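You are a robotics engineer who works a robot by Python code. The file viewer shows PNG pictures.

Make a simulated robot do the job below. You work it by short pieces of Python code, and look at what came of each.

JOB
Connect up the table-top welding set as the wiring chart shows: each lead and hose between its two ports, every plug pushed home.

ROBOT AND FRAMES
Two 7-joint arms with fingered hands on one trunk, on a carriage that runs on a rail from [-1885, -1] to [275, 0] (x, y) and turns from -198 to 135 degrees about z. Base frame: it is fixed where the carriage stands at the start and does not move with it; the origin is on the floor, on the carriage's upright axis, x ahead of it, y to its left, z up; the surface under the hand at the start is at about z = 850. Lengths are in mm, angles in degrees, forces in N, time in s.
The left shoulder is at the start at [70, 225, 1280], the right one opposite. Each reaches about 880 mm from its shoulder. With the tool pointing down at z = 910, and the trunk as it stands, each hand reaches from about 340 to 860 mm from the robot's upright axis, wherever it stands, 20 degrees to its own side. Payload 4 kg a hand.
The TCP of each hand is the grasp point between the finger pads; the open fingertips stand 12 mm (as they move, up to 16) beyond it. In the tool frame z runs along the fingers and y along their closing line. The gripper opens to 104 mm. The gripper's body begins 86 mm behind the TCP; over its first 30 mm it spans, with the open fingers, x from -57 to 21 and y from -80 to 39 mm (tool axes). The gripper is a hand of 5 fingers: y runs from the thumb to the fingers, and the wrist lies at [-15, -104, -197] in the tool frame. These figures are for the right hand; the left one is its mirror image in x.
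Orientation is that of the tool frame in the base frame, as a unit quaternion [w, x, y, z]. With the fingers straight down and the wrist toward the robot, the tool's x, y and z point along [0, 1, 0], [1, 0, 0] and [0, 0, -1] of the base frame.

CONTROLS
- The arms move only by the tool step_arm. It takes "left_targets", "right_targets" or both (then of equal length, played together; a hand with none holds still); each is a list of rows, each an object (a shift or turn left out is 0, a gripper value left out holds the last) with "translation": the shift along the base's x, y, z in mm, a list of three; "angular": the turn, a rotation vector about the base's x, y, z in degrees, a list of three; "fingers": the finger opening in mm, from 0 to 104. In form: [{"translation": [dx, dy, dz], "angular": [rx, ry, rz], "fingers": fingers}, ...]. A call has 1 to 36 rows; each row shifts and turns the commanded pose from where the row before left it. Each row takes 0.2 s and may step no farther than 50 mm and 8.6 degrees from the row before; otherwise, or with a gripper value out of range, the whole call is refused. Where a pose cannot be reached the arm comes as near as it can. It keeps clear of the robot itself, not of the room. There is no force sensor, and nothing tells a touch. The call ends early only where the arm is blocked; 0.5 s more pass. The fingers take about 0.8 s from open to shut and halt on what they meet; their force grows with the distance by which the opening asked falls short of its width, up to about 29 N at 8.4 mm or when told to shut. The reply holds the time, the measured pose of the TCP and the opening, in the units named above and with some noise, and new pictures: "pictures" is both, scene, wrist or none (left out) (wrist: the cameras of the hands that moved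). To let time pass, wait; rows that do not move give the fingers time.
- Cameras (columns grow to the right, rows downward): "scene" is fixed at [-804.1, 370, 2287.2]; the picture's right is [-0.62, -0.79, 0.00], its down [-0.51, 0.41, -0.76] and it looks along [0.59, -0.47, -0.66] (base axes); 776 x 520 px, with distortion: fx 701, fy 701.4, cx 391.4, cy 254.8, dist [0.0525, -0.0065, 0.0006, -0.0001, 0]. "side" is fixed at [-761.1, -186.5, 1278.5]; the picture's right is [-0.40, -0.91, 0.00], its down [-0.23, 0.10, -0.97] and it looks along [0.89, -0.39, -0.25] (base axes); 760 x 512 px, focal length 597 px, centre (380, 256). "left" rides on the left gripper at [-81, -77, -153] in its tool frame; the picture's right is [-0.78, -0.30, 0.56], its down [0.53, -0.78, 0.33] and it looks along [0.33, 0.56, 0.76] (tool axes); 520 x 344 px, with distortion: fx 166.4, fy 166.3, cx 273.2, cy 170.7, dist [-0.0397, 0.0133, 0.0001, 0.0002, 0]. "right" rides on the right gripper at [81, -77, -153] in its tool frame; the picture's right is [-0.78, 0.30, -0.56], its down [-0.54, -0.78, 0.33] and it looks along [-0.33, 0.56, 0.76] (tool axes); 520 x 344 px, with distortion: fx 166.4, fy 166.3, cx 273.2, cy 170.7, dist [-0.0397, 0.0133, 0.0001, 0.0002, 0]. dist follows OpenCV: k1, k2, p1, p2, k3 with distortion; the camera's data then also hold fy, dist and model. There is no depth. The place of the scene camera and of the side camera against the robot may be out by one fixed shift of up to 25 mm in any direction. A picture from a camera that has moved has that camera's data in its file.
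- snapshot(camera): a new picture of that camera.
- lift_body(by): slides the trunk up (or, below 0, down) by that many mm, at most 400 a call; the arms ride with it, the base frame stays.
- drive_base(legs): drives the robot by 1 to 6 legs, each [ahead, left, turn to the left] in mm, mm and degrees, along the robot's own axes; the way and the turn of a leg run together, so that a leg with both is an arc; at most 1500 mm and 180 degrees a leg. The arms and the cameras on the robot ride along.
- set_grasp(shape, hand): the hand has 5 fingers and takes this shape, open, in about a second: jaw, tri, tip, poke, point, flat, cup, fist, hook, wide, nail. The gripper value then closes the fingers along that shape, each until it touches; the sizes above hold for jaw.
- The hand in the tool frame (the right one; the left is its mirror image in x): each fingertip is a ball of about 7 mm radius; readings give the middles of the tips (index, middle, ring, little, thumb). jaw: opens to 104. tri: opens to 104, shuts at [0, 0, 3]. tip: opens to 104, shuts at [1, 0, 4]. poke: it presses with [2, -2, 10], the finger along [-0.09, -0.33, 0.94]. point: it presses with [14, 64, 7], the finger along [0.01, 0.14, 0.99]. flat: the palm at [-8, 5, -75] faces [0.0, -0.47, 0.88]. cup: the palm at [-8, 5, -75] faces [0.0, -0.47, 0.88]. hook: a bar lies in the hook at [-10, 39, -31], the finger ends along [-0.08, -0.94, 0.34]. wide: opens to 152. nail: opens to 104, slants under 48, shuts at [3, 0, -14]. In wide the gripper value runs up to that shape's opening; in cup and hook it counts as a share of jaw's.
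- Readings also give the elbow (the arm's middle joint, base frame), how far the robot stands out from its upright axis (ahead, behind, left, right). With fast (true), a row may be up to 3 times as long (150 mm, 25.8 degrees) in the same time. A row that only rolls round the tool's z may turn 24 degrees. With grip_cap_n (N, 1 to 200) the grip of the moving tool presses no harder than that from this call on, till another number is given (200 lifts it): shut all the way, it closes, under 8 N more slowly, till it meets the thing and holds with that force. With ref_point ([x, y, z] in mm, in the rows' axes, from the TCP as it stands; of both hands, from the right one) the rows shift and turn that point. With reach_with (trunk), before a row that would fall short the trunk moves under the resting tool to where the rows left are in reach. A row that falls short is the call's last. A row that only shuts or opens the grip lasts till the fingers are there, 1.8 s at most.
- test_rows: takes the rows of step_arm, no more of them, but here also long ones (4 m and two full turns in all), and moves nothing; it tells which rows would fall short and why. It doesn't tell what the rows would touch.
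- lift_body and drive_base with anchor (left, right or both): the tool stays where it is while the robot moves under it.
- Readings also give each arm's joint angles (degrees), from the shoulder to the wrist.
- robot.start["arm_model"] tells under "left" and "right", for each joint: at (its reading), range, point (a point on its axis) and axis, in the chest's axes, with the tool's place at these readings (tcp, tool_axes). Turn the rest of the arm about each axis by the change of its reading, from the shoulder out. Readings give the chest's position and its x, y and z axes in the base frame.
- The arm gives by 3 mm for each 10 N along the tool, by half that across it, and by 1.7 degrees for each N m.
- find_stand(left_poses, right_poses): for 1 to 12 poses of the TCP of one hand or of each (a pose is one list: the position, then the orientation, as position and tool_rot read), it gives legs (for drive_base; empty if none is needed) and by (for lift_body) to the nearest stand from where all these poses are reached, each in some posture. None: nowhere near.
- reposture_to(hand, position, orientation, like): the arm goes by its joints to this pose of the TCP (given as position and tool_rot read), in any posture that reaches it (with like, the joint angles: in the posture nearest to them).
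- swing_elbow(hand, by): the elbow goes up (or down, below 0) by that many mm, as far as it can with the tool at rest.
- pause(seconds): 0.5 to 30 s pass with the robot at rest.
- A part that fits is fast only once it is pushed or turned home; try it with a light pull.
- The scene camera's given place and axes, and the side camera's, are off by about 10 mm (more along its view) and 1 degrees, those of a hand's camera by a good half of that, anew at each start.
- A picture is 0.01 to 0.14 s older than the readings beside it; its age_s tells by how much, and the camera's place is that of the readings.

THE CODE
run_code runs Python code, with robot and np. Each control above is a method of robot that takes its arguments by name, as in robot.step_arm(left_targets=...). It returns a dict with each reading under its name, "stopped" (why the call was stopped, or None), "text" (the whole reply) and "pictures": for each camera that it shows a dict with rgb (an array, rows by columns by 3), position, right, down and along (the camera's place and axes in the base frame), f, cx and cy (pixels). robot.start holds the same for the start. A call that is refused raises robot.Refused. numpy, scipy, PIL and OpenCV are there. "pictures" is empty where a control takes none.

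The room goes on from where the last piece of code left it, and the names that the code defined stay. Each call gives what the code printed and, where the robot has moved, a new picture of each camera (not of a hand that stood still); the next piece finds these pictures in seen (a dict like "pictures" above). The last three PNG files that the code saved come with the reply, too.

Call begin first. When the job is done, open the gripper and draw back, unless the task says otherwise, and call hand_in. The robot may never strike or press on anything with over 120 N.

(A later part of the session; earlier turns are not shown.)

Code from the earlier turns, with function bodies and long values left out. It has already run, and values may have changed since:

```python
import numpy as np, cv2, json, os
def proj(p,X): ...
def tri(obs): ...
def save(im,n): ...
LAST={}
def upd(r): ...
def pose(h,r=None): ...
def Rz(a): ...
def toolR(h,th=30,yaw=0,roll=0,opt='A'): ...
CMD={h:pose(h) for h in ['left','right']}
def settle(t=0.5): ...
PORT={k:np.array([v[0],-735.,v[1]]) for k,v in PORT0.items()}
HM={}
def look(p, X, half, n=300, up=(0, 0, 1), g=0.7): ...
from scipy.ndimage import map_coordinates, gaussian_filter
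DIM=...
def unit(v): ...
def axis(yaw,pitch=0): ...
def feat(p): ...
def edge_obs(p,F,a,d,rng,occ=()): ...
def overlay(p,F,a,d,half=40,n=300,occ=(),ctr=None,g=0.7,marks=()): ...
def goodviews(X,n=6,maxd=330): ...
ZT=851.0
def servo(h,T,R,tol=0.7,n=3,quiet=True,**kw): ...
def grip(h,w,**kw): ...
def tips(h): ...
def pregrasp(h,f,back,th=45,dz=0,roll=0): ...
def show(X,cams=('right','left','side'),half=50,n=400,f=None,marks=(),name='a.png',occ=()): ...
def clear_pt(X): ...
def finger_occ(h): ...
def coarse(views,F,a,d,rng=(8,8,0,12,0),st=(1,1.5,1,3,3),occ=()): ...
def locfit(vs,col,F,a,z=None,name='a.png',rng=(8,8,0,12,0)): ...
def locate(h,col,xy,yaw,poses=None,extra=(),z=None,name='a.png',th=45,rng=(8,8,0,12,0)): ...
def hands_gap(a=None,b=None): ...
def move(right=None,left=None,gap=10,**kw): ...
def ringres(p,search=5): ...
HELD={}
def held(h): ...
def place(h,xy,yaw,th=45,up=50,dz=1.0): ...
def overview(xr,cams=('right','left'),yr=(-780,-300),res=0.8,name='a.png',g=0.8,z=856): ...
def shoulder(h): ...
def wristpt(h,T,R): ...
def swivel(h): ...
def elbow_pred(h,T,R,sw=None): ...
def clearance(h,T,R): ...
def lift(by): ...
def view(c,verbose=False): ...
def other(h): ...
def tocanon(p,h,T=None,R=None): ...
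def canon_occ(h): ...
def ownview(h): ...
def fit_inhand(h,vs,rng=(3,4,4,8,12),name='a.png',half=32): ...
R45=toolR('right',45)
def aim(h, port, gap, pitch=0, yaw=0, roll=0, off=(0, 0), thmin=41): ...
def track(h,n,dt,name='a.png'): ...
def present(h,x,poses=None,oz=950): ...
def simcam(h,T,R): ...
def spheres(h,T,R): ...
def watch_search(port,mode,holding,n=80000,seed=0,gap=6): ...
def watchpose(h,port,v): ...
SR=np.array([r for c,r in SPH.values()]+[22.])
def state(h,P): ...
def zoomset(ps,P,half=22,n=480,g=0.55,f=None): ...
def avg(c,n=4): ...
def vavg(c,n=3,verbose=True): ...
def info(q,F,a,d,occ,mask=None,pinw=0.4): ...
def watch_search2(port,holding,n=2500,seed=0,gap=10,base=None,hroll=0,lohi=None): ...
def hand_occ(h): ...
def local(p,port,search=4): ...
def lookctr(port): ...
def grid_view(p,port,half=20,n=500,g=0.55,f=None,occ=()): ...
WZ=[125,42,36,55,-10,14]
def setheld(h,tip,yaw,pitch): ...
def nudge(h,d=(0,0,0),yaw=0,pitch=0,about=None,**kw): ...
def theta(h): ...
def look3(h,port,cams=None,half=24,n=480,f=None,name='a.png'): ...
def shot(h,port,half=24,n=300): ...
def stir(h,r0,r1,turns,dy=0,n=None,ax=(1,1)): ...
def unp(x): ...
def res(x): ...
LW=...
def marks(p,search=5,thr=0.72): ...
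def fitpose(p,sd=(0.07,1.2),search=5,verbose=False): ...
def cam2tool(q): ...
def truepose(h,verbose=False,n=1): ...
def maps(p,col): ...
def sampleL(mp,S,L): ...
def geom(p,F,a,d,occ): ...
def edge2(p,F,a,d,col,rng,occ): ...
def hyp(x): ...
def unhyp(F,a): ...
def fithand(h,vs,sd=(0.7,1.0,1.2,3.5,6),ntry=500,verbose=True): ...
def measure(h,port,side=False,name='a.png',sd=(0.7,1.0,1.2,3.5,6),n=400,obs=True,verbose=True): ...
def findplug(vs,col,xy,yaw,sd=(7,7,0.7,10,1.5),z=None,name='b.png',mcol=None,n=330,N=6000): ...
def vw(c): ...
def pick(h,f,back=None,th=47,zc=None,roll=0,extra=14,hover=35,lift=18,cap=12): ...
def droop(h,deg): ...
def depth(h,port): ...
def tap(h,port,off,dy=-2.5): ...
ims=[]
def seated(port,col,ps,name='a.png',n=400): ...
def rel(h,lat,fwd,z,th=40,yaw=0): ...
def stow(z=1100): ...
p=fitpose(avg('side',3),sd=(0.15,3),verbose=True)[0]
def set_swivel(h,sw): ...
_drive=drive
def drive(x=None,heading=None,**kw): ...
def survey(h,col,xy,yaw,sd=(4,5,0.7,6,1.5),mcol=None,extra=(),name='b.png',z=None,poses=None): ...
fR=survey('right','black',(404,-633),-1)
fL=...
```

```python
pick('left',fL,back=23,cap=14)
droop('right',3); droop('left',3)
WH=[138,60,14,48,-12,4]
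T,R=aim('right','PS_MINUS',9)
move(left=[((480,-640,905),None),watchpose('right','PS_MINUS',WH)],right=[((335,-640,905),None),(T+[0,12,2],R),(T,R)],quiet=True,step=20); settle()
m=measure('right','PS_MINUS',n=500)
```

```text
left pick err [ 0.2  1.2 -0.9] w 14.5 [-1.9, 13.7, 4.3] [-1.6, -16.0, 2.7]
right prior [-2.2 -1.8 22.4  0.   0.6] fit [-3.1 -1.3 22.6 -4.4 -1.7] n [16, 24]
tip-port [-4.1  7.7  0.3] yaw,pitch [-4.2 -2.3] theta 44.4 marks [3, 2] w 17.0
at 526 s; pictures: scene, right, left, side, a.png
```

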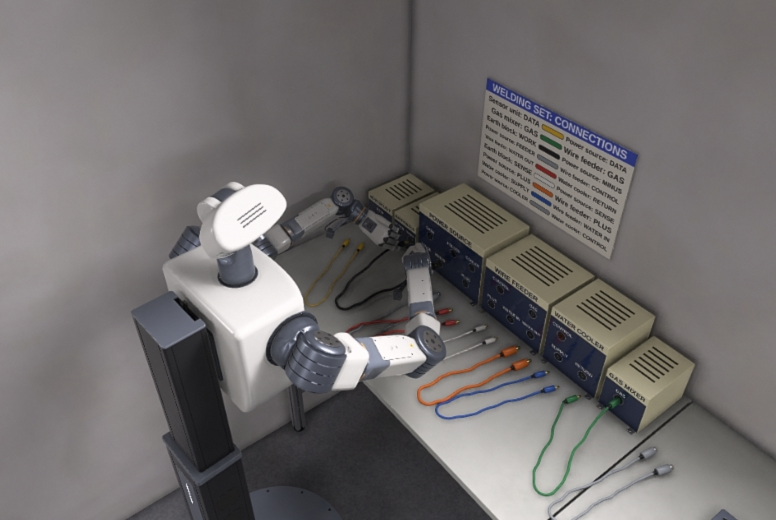

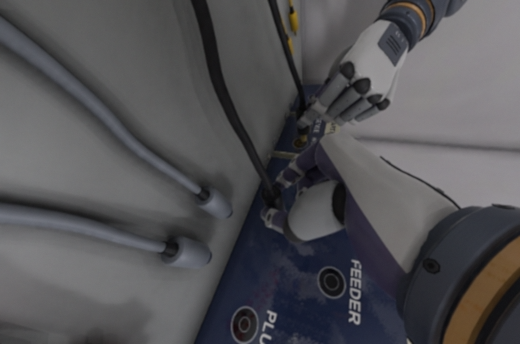

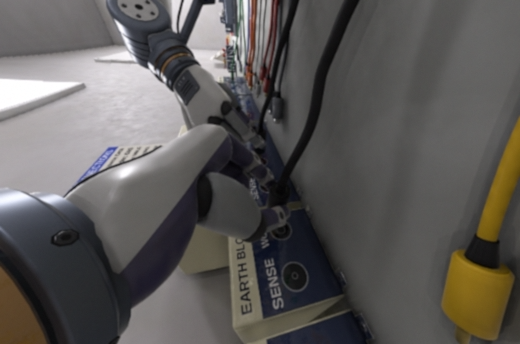

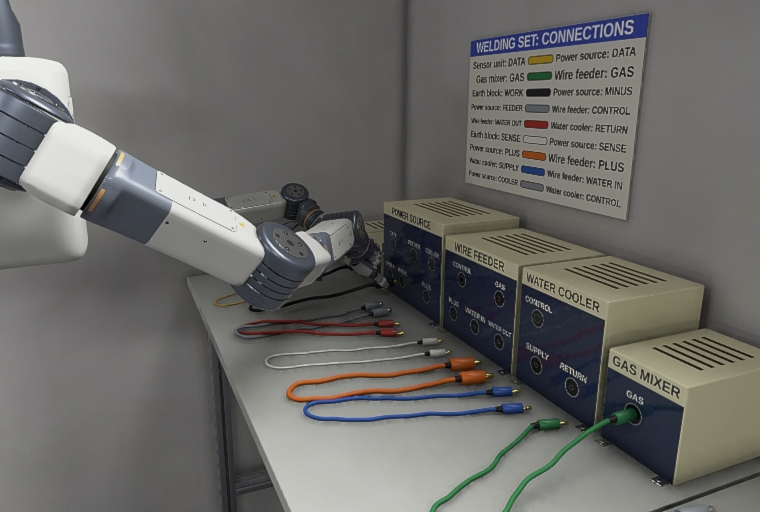

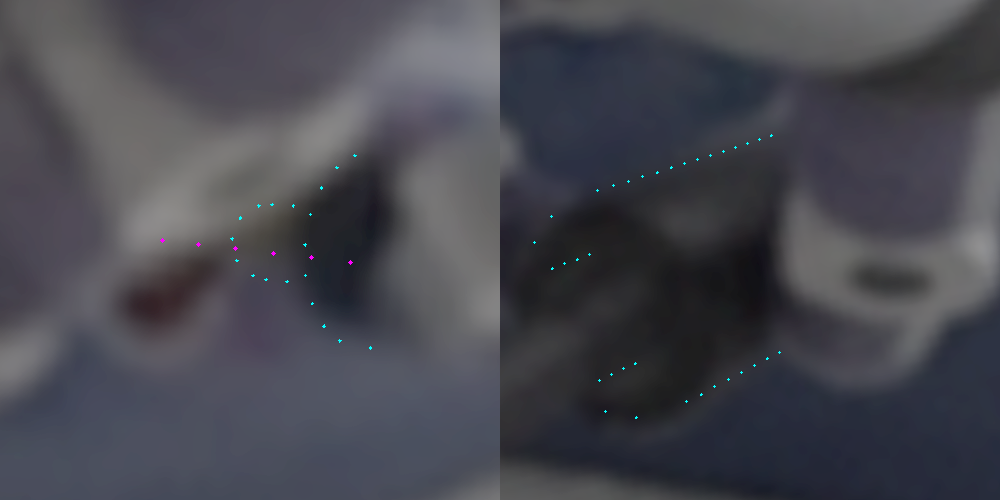

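```python
WH=[135,62,32,55,-9,10]
move(left=watchpose('right','PS_MINUS',WH),quiet=True); settle()
HELD['right']['a']=R45.T@axis(-2,0)
m=measure('right','PS_MINUS',n=500)
```

```text
right prior [-2.7 -1.9 22.6 -2.  -0. ] fit [-3.  -1.3 23.3 -6.4  0.2] n [25, 23]
tip-port [-5.3  7.   1.2] yaw,pitch [-6.2 -0.4] theta 44.4 marks [3, 2] w 17.0
at 528 s; pictures: scene, left, side, a.png
```

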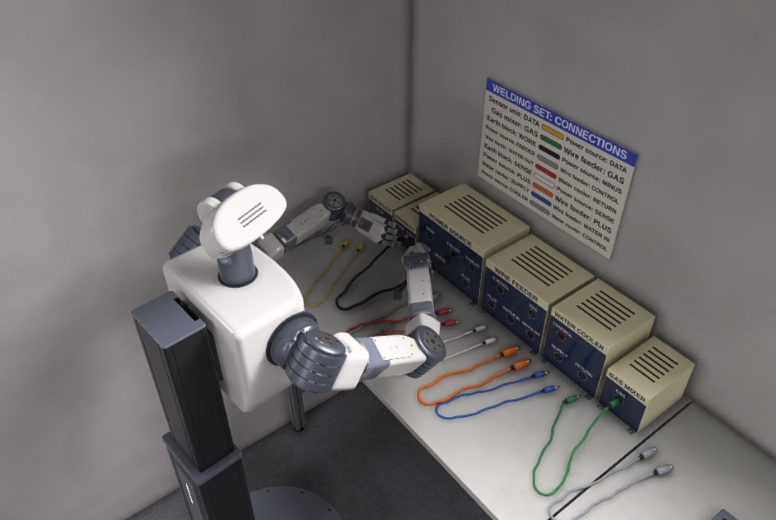

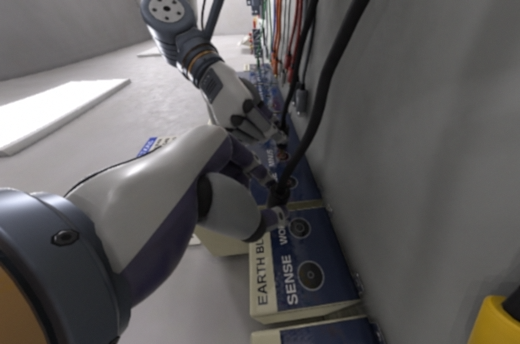

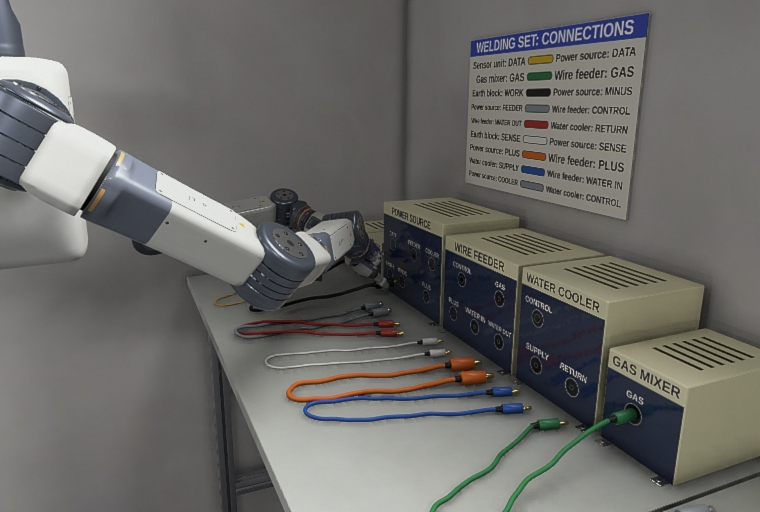

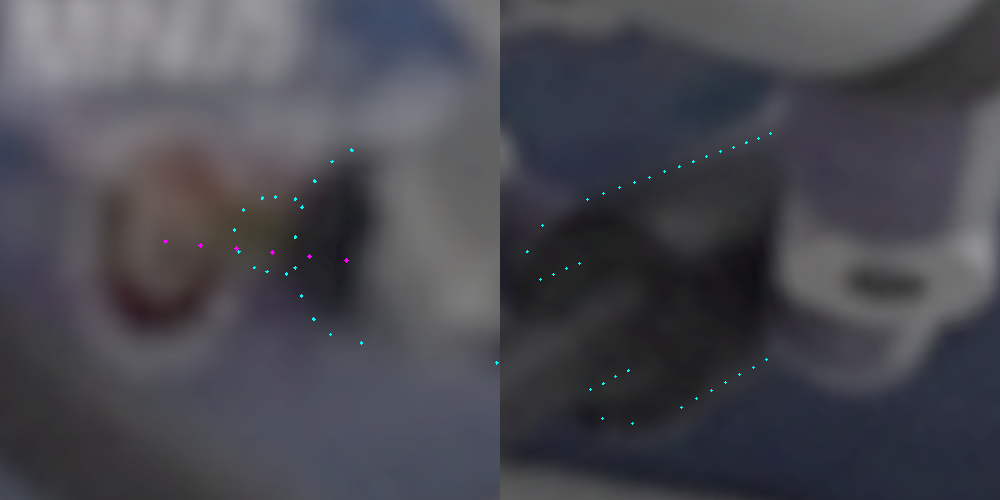

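```python
PAT=[(0,0),(0,1.3),(0,-1.3),(2.2,0),(-2.2,0),(2.2,1.4),(-2.2,-1.4),(2.2,-1.4),(-2.2,1.4),(0,2.6),(0,-2.6),(4.4,0),(-4.4,0)]
def tipnow(h,port):
    T,R,q=truepose(h); g=HELD[h]; return T+R@(g['F']+g['a']*g['d'][3])-PORT[port],T-CMD[h][0]
def taps(h,port,pat=PAT,dy=-4.0,gap=4.0,bias=(0,0)):
    for off in pat:
        want=np.array([off[0]+bias[0],gap,off[1]+bias[1]])
        for k in range(2):
            tip,lag0=tipnow(h,port); e=want-tip
            if abs(e[0])<0.8 and abs(e[2])<0.5 and abs(e[1])<1.2: break
            nudge(h,e,margin=-10)
        tip,lag0=tipnow(h,port) if k==1 else (tip,lag0)
        move(**{h:(CMD[h][0]+[0,dy-tip[1],0],None)},step=3,quiet=True,test=False,margin=-10); settle()
        t2,lag=tipnow(h,port); print(off,'from',np.round(tip,1),'to',np.round(t2,1),'lag',np.round(lag-lag0,1),'w',LAST[h+'_width'])
        if LAST[h+'_width']<4: raise RuntimeError('plug lost')
        if lag[1]-lag0[1]<1.7:
            nudge(h,(0,-2.5,0),margin=-10); t3,lag3=tipnow(h,port); print('   on',np.round(t3,1),'lag',np.round(lag3-lag0,1))
            if t3[1]<-3.8: LAST['lag0']=lag0; return True
            nudge(h,(0,2.5,0),margin=-10)
        nudge(h,(0,gap-dy,0),margin=-10)
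    return False
nudge('right',(4.3,-2,-1.8),yaw=4)
g=HELD['right']; T,R,_=truepose('right'); 
ok=taps('right','PS_MINUS',PAT[:7],bias=(-0.8,-0.6)); print(ok)
m=measure('right','PS_MINUS',n=400,sd=(0.5,0.5,0.5,2,2)) if not ok else None
```

```text
(0, 0) from [-0.8  4.9 -0.5] to [ 0.5 -2.1 -0.4] lag [1.2 2.  0.2] w 17.5
(0, 1.3) from [-0.5  5.   0.8] to [-0.2 -3.6  0.5] lag [ 0.2  0.5 -0.4] w 17.4
   on [ 0.5 -4.3  0.1] lag [ 1.   2.2 -0.6]
True
at 537 s; pictures: scene, right, side
```

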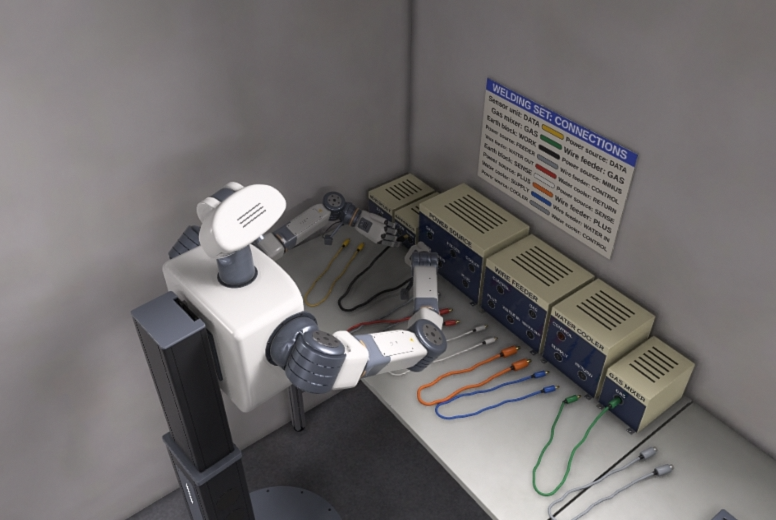

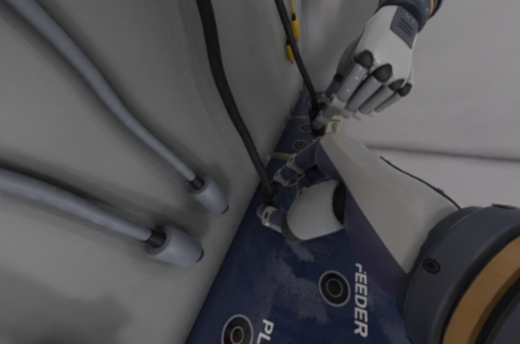

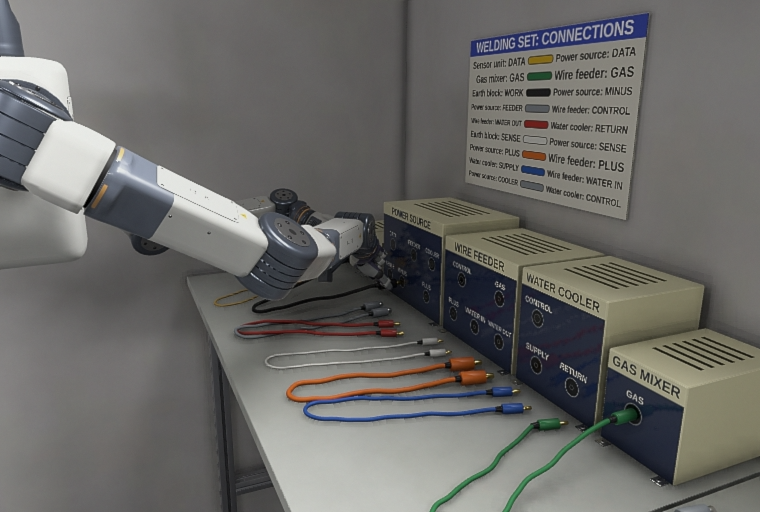

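```python
def pushlog(h,port,steps,maxlag=5,st=2.5):
    out=[]
    for i in range(steps):
        nudge(h,(0,-st,0),margin=-14); tip,lag=tipnow(h,port); lag=lag-LAST['lag0']; out.append((tip[1],lag[1])); print('  ',np.round(tip,1),'lag',np.round(lag,1),'w',LAST[h+'_width'],LAST[h+'_fingertips'][0],LAST[h+'_fingertips'][4])
        if lag[1]>maxlag or LAST[h+'_width']<4: break
    return out
o=pushlog('right','PS_MINUS',4,maxlag=4.5)
def peek(h,port,name='a.png',n=400):
    save(np.hstack([grid_view(vw(other(h)),port,30,n)[0],look(ownview(h),(0,-8,-2),28,n,g=0.55)[0]]),name)
peek('right','PS_MINUS')
```

```text
[ 0.2 -6.2 -0.5] lag [ 0.6  2.8 -1.2] w 16.2 [1.4, 12.4, 4.0] [5.1, -15.2, 2.1]
   [-0.4 -8.4 -0.4] lag [ 0.1  3.  -1.1] w 14.7 [1.5, 10.9, 2.8] [-1.2, -14.4, 1.9]
   [  0.5 -10.5  -0.1] lag [ 0.8  3.5 -0.7] w 14.9 [1.5, 10.9, 2.8] [0.4, -13.2, 2.3]
   [ -1.2 -17.6   0.6] lag [-0.7 -1.1 -0.2] w 13.5 [1.9, 1.9, 0.0] [-1.8, -8.1, -0.7]
at 542 s; pictures: scene, right, side, a.png
```

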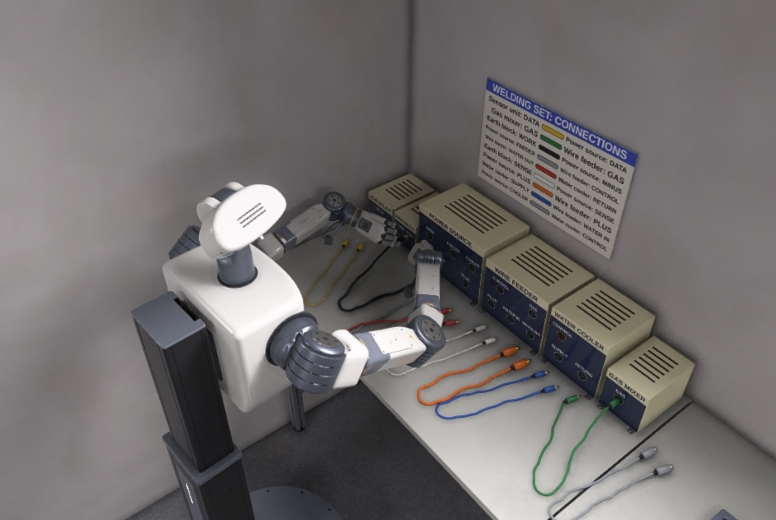

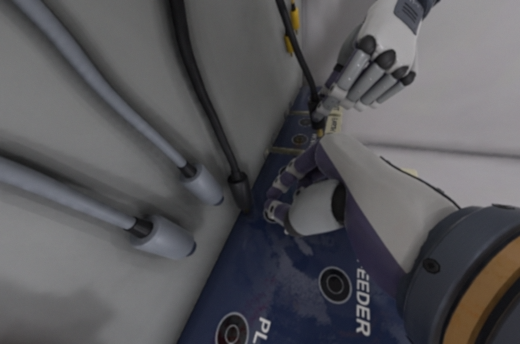

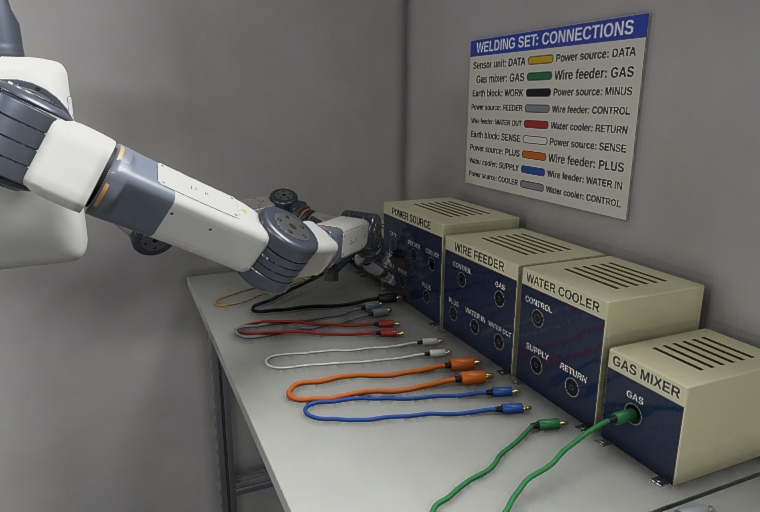

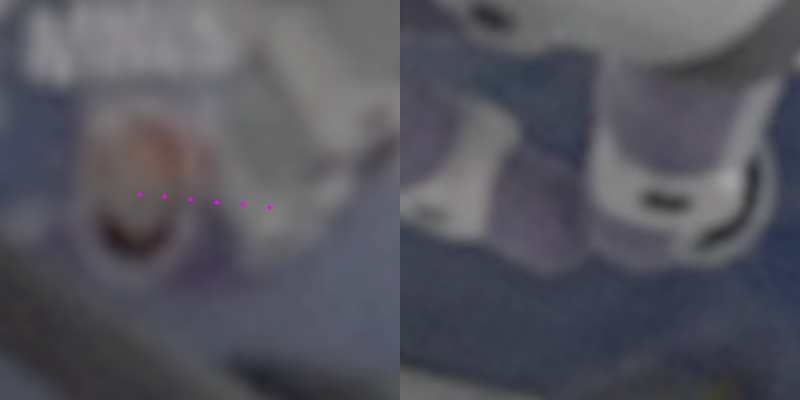

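```python
HELD.pop('right')
LM=[]
for k,w in LW.items():
    x,_,z=PORT[k]; n=max(1,int(round(w/22))); LM+=[(x-w/2+w*(i+.5)/n,z+23,w/n/2+1.5,7.5) for i in range(n)]
for a,b,z in((640,751,946),(518,612,946),(270,451,1046),(17,173,1026),(-197,-43,1026),(-331,-229,966)):
    n=int(round((b-a)/28)); LM+=[(a+(b-a)*(i+.5)/n,z+1,(b-a)/n/2,10.5) for i in range(n)]
m=np.zeros((344,520),np.uint8)
cv2.fillPoly(m,[np.array([(260,208),(274,178),(290,156),(321,135),(335,131),(350,134),(395,166),(462,206),(520,206),(520,344),(402,344),(395,303),(362,268),(345,232),(300,249),(262,230)])],1); HM['right']=m
m=np.zeros((344,520),np.uint8)
cv2.fillPoly(m,[np.array([(289,208),(276,178),(258,148),(224,126),(208,123),(192,126),(148,151),(62,196),(0,187),(0,344),(120,344),(134,305),(178,270),(200,226),(252,252),(287,232)])],1); HM['left']=m
HD={h:cv2.distanceTransform((1-HM[h]).astype(np.uint8),cv2.DIST_L2,3) for h in HM}
_maps=maps
def maps(p,col):
    if col in('blackh','greyt'):
        key='mp_'+col
        if key not in p:
            b=_maps(p,'black' if col=='blackh' else 'grey'); im=gaussian_filter(p['rgb'].astype(np.float32),(0.4,0.4,0)); nn=np.sqrt((im.mean(2)+15)/85)
            if col=='blackh': x=(-(im[...,2]-im[...,0])/20-im[...,2]/70)/nn; p[key]=[x,b[1],x]
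            else: p[key]=[(im[...,2]-im[...,0])/11/nn,b[1]*0,b[2]]
        return p[key]
    return _maps(p,col)
HELD['left']['col']='blackh'
def bootref(h,T,R,ps):
    g=HELD[h]; d=g['d']; F=T+R@g['F']; a=R@g['a']; B=F-a*(d[1]+3); M=R@toolR(h,45).T; occ=[(T+M@c,r) for c,r in canon_occ(h)]; ref=[]
    for p in ps:
        mk=np.zeros(p['rgb'].shape[:2],np.uint8); sc=p['f']/np.linalg.norm(B-p['position'])
        def disc(X,r,v):
            u=proj(p,X); e=np.linalg.norm(proj(p,X+r*unit(np.cross(X-p['position'],[0,0,1])))-u); cv2.circle(mk,(int(round(u[0]*8)),int(round(u[1]*8))),int(e*8),v,-1,shift=3)
        for s_ in np.arange(-8,2,2.): disc(F-a*(d[1]+s_),d[0]+1.5,1)
        for s_ in np.arange(0,20,2.): disc(F-a*(d[1]+s_),d[4]+2,1)
        for c,r in occ:
            if np.linalg.norm(c-p['position'])<np.linalg.norm(B-p['position'])+6: disc(c,r,0)
        v,u=np.nonzero(mk); ref.append((np.c_[u,v].astype(float),gaussian_filter(p['rgb'].astype(np.float32),(.5,.5,0))[v,u],proj(p,B),p))
    return dict(B=B,ref=ref,Bt=R.T@(B-T))
def boottrack(ref,T,R,ps):
    obs=[];qs=[]
    for (uv,val,u0,p0),p in zip(ref['ref'],ps):
        im=gaussian_filter(p['rgb'].astype(np.float32),(.5,.5,0)); s0=proj(p,T+R@ref['Bt'])-u0
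        def cost(S):
            U=uv[None]+S[:,None]; V=np.stack([map_coordinates(im[...,c],[U[...,1],U[...,0]],order=1,mode='nearest') for c in range(3)],-1)
            V=V*(val.mean()/V.mean((1,2),keepdims=True))**0.7; return np.log1p(((V-val[None])**2).sum(2)/150).mean(1)
        for rng,st in((4.5,0.5),(0.5,0.08)):
            gg=np.arange(-rng,rng+1e-6,st); S=s0+np.stack(np.meshgrid(gg,gg),-1).reshape(-1,2); c=cost(S); s0=S[c.argmin()]
        obs.append((p,u0+s0)); qs.append(round(float(c.min()),2))
    X,e=tri(obs); return X-ref['B'],X-(T+R@ref['Bt']),qs
def both(h,n=2):
    T,R,q=truepose(h,n=n); return T,R,[q,fitpose(avg(other(h),n))[0]]
T,R=aim('left','EB_WORK',9)
move(right=[(CMD['right'][0]+[0,25,25],None),watchpose('left','EB_WORK',WZ)],left=[(CMD['left'][0]+[10,0,0],None),(T,R)],fr=14,quiet=True,step=20); settle()
m=measure('left','EB_WORK',n=500)
```

```text
left prior [ 1.9 -1.  24.1  0.   0.9] fit [ 1.9 -1.5 23.1  5.5  1.3] n [25, 15]
tip-port [ 4.9  9.1 -0.8] yaw,pitch [5.4 0.8] theta 44.4 marks [10, 4] w 14.9
at 544 s; pictures: scene, right, left, side, a.png
```

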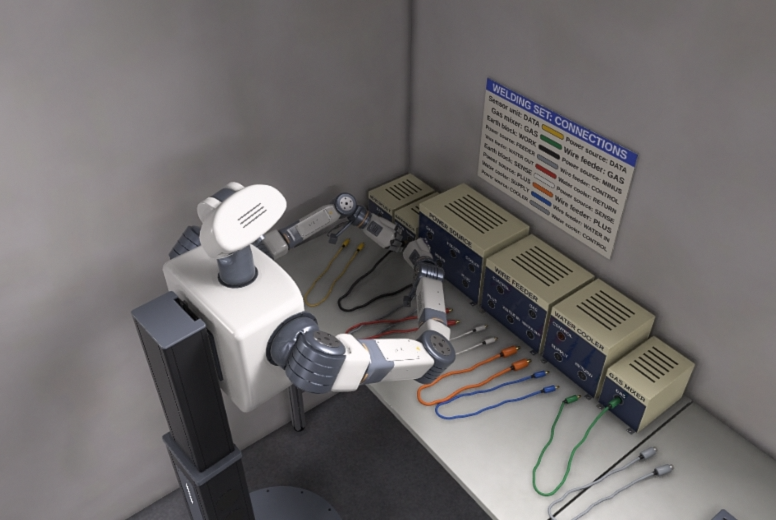

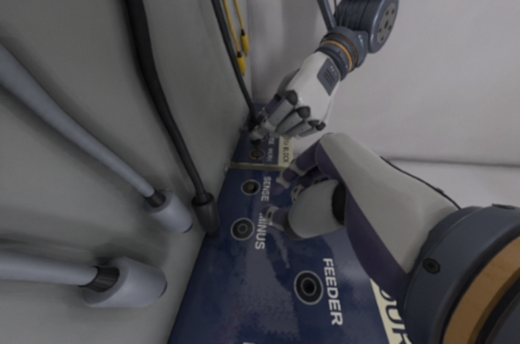

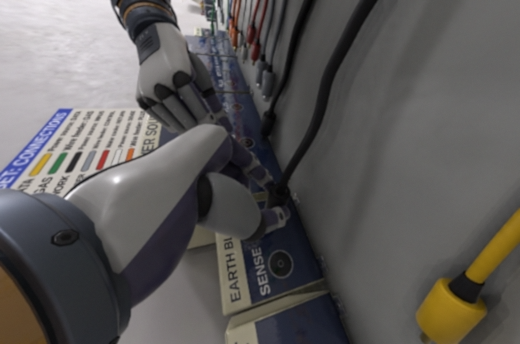

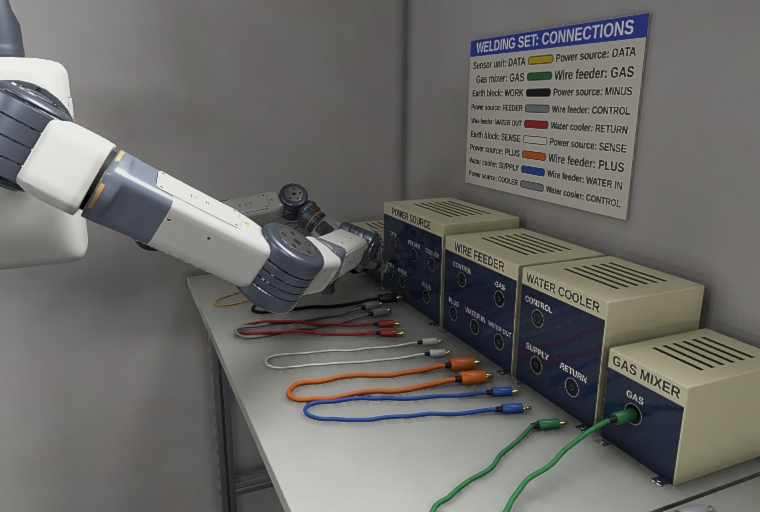

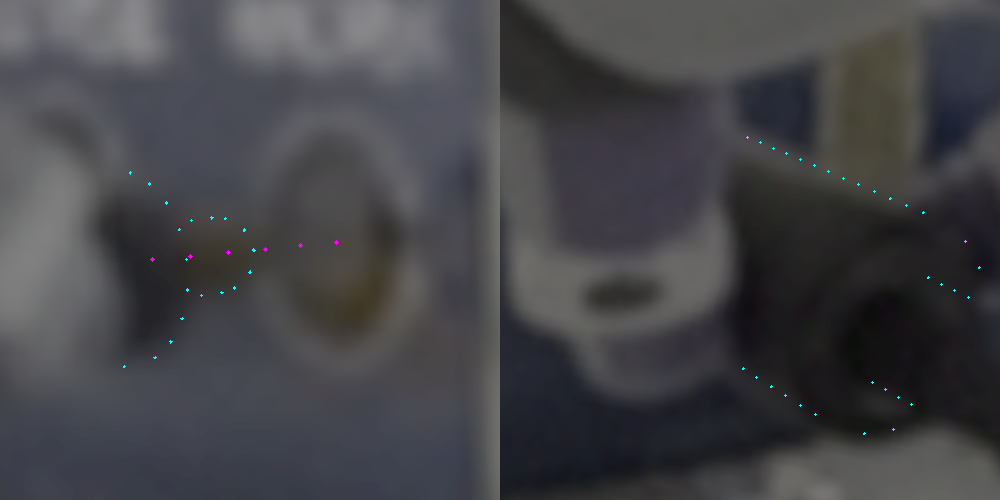

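```python
import inspect
nudge('left',(-4.9,0,0.8),yaw=-5)
f=measure('left','EB_WORK')
```

```text
left prior [ 1.7 -1.5 23.1  5.5  1.3] fit [ 1.9 -2.3 23.1  6.4  2.2] n [31, 17]
tip-port [-0.   9.1 -0.2] yaw,pitch [1.4 1.4] theta 44.1 marks [10, 4] w 14.8
at 546 s; pictures: scene, left, side, a.png
```

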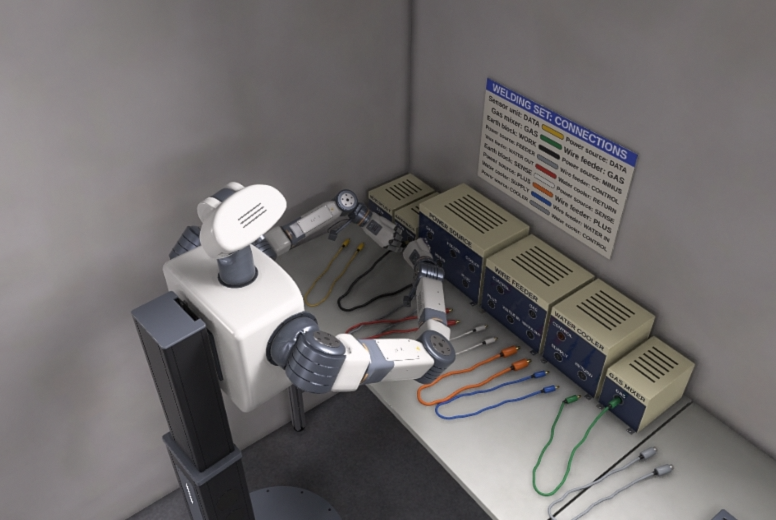

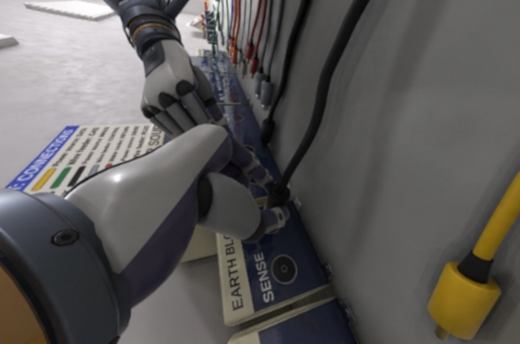

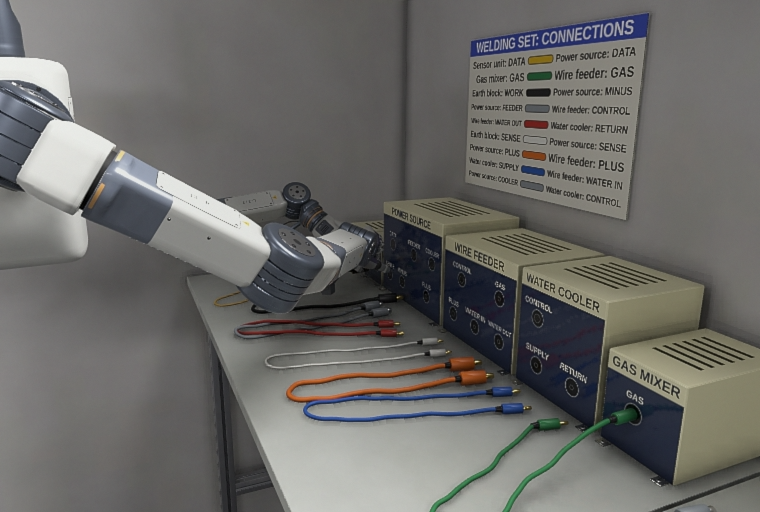

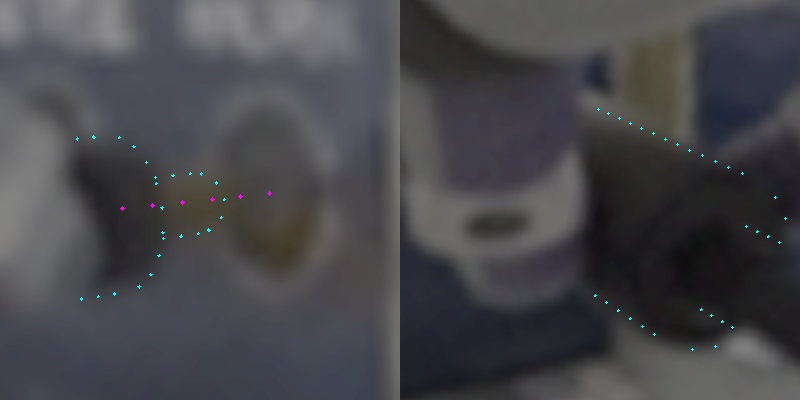

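```python
h='left'; port='EB_WORK'
nudge(h,(0,-5,0),pitch=-1,margin=-10)
T,R,ps=both(h); REF=bootref(h,T,R,ps); g=HELD[h]; tip0=T+R@(g['F']+g['a']*g['d'][3])-PORT[port]; LAST['lag0']=T-CMD[h][0]; print(tip0,[len(r[0]) for r in REF['ref']])
def pstep(h,port,dy,dx=0,dz=0):
    nudge(h,(dx,-dy,dz),margin=-14); T,R,ps=both(h); g=HELD[h]; tip=T+R@(g['F']+g['a']*g['d'][3])-PORT[port]; lag=T-CMD[h][0]-LAST['lag0']
    w,s,c=boottrack(REF,T,R,ps)
    print('tip(hand)',np.round(tip,1),'lag',np.round(lag,1),'boot',np.round(w,1),'slip',np.round(s,1),c,'w',LAST[h+'_width'])
    return tip,lag,w,s,ps
IM=[]
for i in range(4):
    tip,lag,w,s,ps=pstep(h,port,2.5); IM.append(grid_view(ps[1],port,35,300)[0])
    if lag[1]>2.6 or s[1]>2.5: break
save(np.hstack(IM),'a.png')
```

```text
[-0.5  3.4 -0.5] [679, 254]
tip(hand) [0.3 1.8 0.1] lag [0.7 0.9 0.6] boot [ 0.1 -1.4  0.3] slip [-0.5  0.3 -0.3] [0.1, 0.05] w 14.8
tip(hand) [-0.2 -0.6 -0.1] lag [0.2 1.  0.3] boot [-0.3 -3.5  0.1] slip [-0.5  0.5 -0.2] [0.16, 0.06] w 14.8
tip(hand) [ 0.1 -1.  -0.1] lag [0.7 3.1 0.6] boot [ 0.1 -3.7  0.3] slip [-0.6  0.7 -0.3] [0.15, 0.06] w 15.0
at 550 s; pictures: scene, left, side, a.png
```

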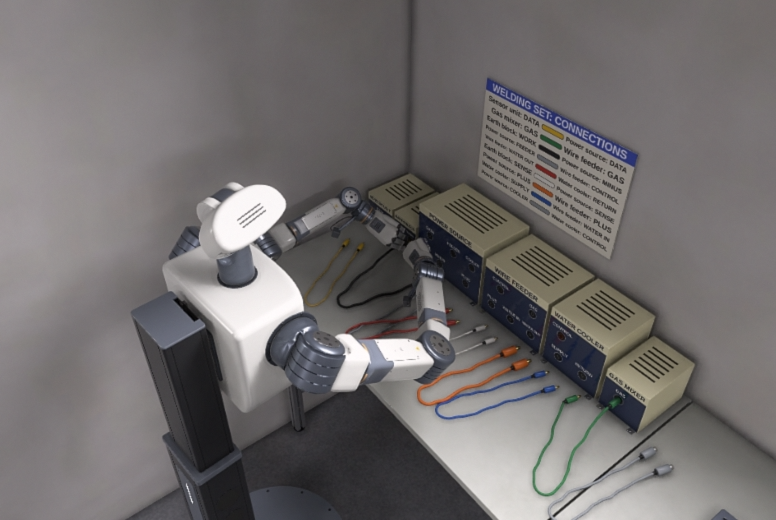

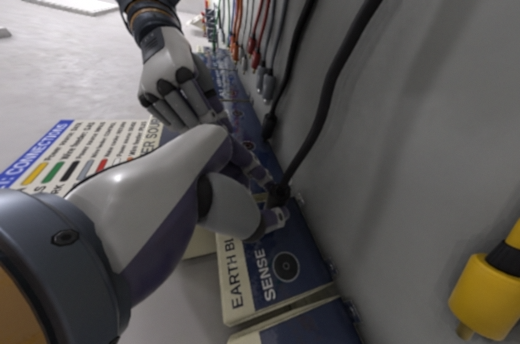

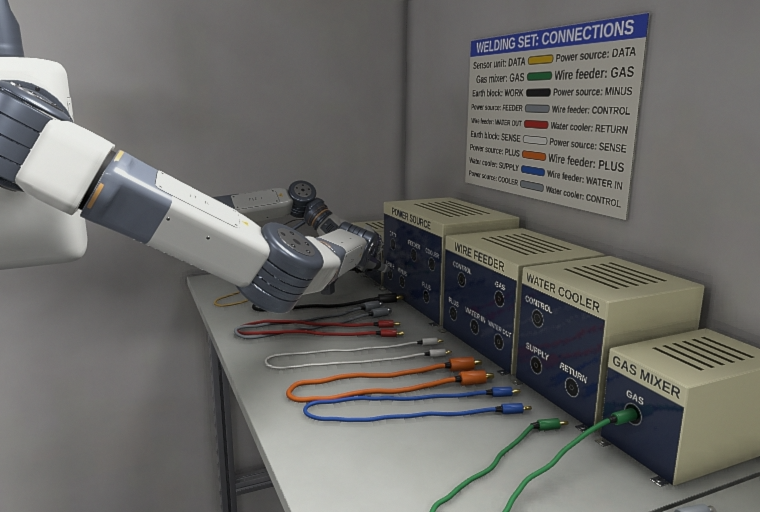

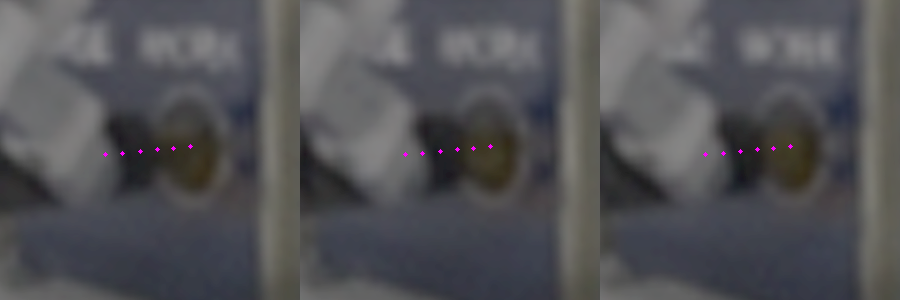

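```python
TRK={}
def trkstart(h,port):
    T,R,ps=both(h); g=HELD[h]
    TRK.update(ref=bootref(h,T,R,ps),tip0=T+R@(g['F']+g['a']*g['d'][3])-PORT[port],lag0=T-CMD[h][0],h=h,port=port); LAST['lag0']=TRK['lag0']
    print('track from',np.round(TRK['tip0'],1),[len(r[0]) for r in TRK['ref']['ref']])
def trk(tag='',verbose=True):
    h,port=TRK['h'],TRK['port']; T,R,ps=both(h); g=HELD[h]; tip=T+R@(g['F']+g['a']*g['d'][3])-PORT[port]; lag=T-CMD[h][0]-TRK['lag0']
    w,s,c=boottrack(TRK['ref'],T,R,ps); tb=TRK['tip0']+w
    if verbose: print(tag,'hand',np.round(tip,1),'plug y %.1f'%tb[1],'lag',np.round(lag,1),'slip',np.round(s,1),c,'w',LAST[h+'_width'])
    if LAST[h+'_width']<4: raise RuntimeError('plug lost')
    TRK['ps']=ps
    return dict(tip=tip,y=tb[1],lag=lag,slip=s,c=c)
def seek(h,port,pat,yc=0.0,bias=(0,0)):
    # yc: expected plug y at face contact
    for off in pat:
        r=trk(verbose=False); sl=r['y']-r['tip'][1]
        if r['y']<yc+1.5:
            nudge(h,(0,r['lag'][1]+yc+3.5-r['y'],0),margin=-14)
        want=np.array([off[0]+bias[0],yc+2.5-sl,off[1]+bias[1]])
        for k in range(3):
            tip,lag=tipnow(h,port); e=want-tip
            if abs(e[0])<0.7 and abs(e[2])<0.45 and abs(e[1])<1.5: break
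            nudge(h,e*[0.9,0.9 if abs(e[1])>1 else 0,0.9],margin=-14)
        else: tip,lag=tipnow(h,port)
        lag=lag-TRK['lag0']
        move(**{h:(CMD[h][0]+[0,(yc-3.6-sl)-(tip[1]-lag[1]),0],None)},step=3,quiet=True,test=False,margin=-14); settle()
        r=trk(str(off))
        if r['y']<yc-1.2 or r['lag'][1]<1.9:
            y1=r['y']; nudge(h,(0,-2.2,0),margin=-14); r=trk('   on')
            if r['y']<y1-1.2:
                if r['y']<yc-4: return True
                y1=r['y']; nudge(h,(0,-2.2,0),margin=-14); r=trk('   on')
                if r['y']<y1-1.0: return True
    r=trk(verbose=False); nudge(h,(0,r['lag'][1]+yc+3.5-r['y'],0),margin=-14)
    return False
TRK.update(ref=REF,tip0=tip0,lag0=LAST['lag0'],h='left',port='EB_WORK')
ok=seek('left','EB_WORK',[(0,1.3),(0,-1.3),(2,0),(-2,0)],yc=-0.3); print(ok)
```

```text
(0, 1.3) hand [-1.2 -1.5  1.3] plug y -0.7 lag [-0.3  3.2  0.1] slip [ 0.1  0.8 -0.6] [0.23, 0.1] w 15.1
(0, -1.3) hand [-0.4 -1.6 -2.3] plug y -0.9 lag [-0.1  3.  -0.9] slip [ 1.5  0.8 -1. ] [0.29, 0.1] w 15.5
(2, 0) hand [ 2.1 -3.9  0.7] plug y -1.7 lag [-0.   0.8 -0.6] slip [-1.3  2.1 -0.7] [0.25, 0.11] w 14.8
   on hand [ 2.2 -5.3  0.8] plug y -3.7 lag [ 0.2  1.5 -0.4] slip [-0.7  1.6 -0.1] [0.28, 0.14] w 15.2
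   on hand [ 1.8 -6.6  0.8] plug y -5.9 lag [-0.3  2.4 -0.3] slip [-1.3  0.7 -0.3] [0.33, 0.14] w 15.2
True
at 563 s; pictures: scene, left, side
```

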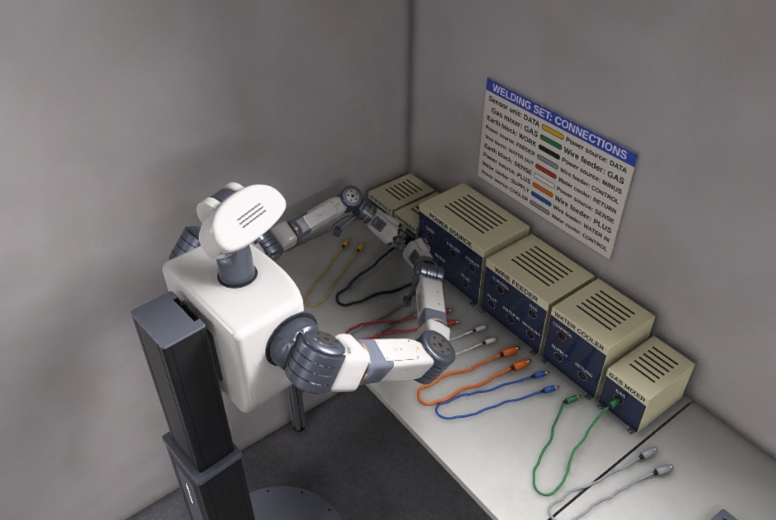

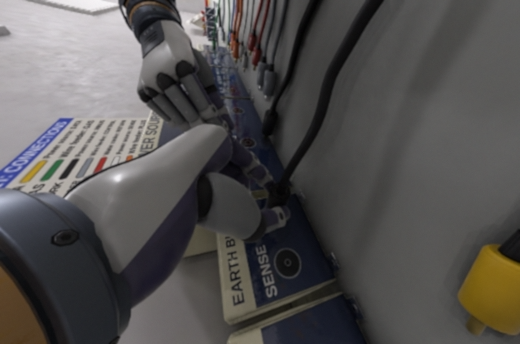

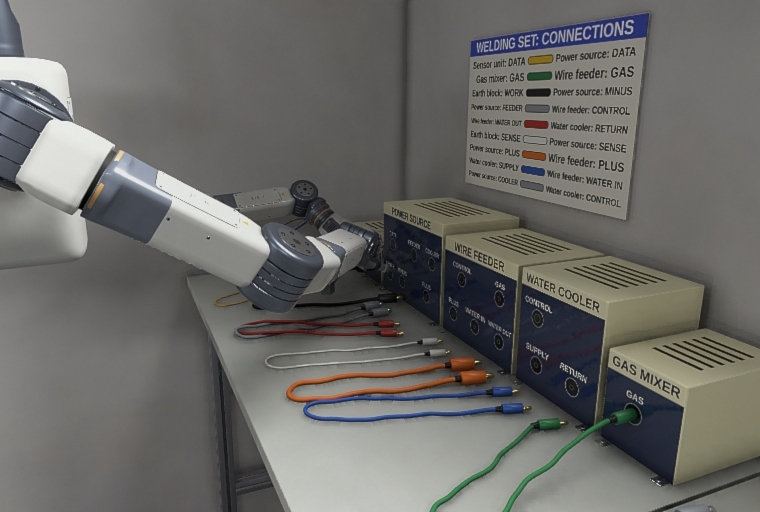

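```python
def retrk():
    h,port=TRK['h'],TRK['port']; r=trk(verbose=False); T,R,ps=both(h); TRK['ref']=bootref(h,T,R,ps); TRK['tip0']=np.array([r['tip'][0],r['y'],r['tip'][2]])
h='left'; port='EB_WORK'
retrk()
grip(h,0,grip_cap_n=20); settle(); r=trk('grip20')
IM=[]
for i in range(8):
    nudge(h,(0,-2.2,0),margin=-14); r=trk(str(i)); IM.append(grid_view(TRK['ps'][1],port,35,250)[0])
    if r['lag'][1]>7 or r['slip'][1]>3: break
save(np.hstack(IM[-4:]),'a.png'); print(theta(h),clearance(h,*pose(h))[:3])
```

```text
grip20 hand [ 2.2 -6.9  0.9] plug y -5.6 lag [ 0.1  2.1 -0.3] slip [ 0.1  0.2 -0.6] [0.07, 0.1] w 13.5
0 hand [ 2.9 -9.   1.1] plug y -7.3 lag [ 0.7  2.3 -0. ] slip [ 0.1  0.5 -0.4] [0.11, 0.16] w 13.5
1 hand [  2.9 -10.6   1.2] plug y -8.6 lag [0.7 2.8 0. ] slip [ 0.3  0.9 -0.1] [0.13, 0.15] w 13.5
2 hand [  3.3 -11.3   1.1] plug y -9.2 lag [1.1 4.3 0. ] slip [ 0.2  1.  -0.1] [0.13, 0.19] w 13.6
3 hand [  3.2 -12.    1. ] plug y -9.9 lag [1.1 5.8 0. ] slip [-0.   1.  -0.3] [0.13, 0.16] w 13.6
4 hand [  2.9 -13.4   0.7] plug y -11.4 lag [ 0.7  6.7 -0.4] slip [-0.2  0.9 -0.7] [0.13, 0.18] w 13.6
5 hand [  2.7 -14.1   0.9] plug y -12.2 lag [ 0.5  8.1 -0.1] slip [-0.6  0.7 -1. ] [0.14, 0.22] w 13.6
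42.56246296477767 [(np.float64(19.3), 'lilk', 'box'), (np.float64(24.7), 'ringk', 'box'), (np.float64(36.1), 'midk', 'box')]
at 570 s; pictures: scene, left, side, a.png
```

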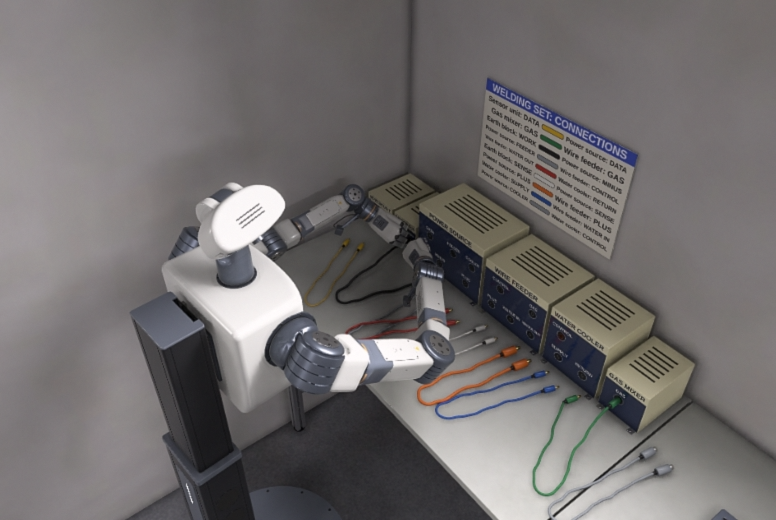

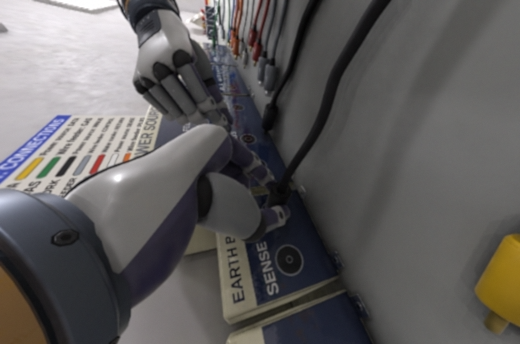

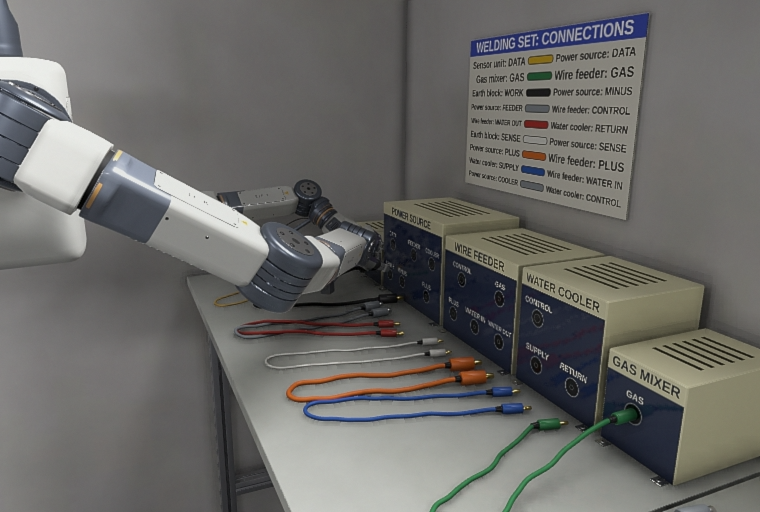

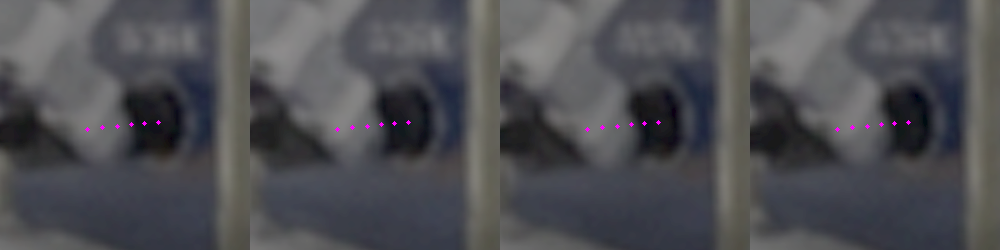

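```python
IM=[]
for i in range(4):
    nudge(h,(0,-2.2,0),margin=-14); r=trk(str(i)); IM.append(grid_view(TRK['ps'][1],port,35,250)[0])
    if r['lag'][1]>11 or r['slip'][1]>3.5: break
save(np.hstack(IM[-4:]),'a.png'); print(theta(h),clearance(h,*pose(h))[:3])
```

```text
0 hand [  2.6 -17.3   0.7] plug y -14.9 lag [ 0.5  7.1 -0.4] slip [-0.3  1.3 -1. ] [0.21, 0.28] w 13.6
1 hand [  2.3 -18.6   1.1] plug y -16.3 lag [0.2 8.  0.1] slip [-0.6  1.2 -0.6] [0.18, 0.22] w 13.6
2 hand [  2.2 -19.8   1.1] plug y -15.3 lag [0.3 9.  0.2] slip [-0.4  3.4 -0.2] [0.23, 0.28] w 15.0
3 hand [  2.4 -20.7   1.6] plug y -15.8 lag [ 0.5 10.3  0.7] slip [-1.1  3.8 -1.1] [0.26, 0.33] w 15.0
42.54939666796826 [(np.float64(14.0), 'lilk', 'box'), (np.float64(19.5), 'ringk', 'box'), (np.float64(30.8), 'midk', 'box')]
at 574 s; pictures: scene, left, side, a.png
```

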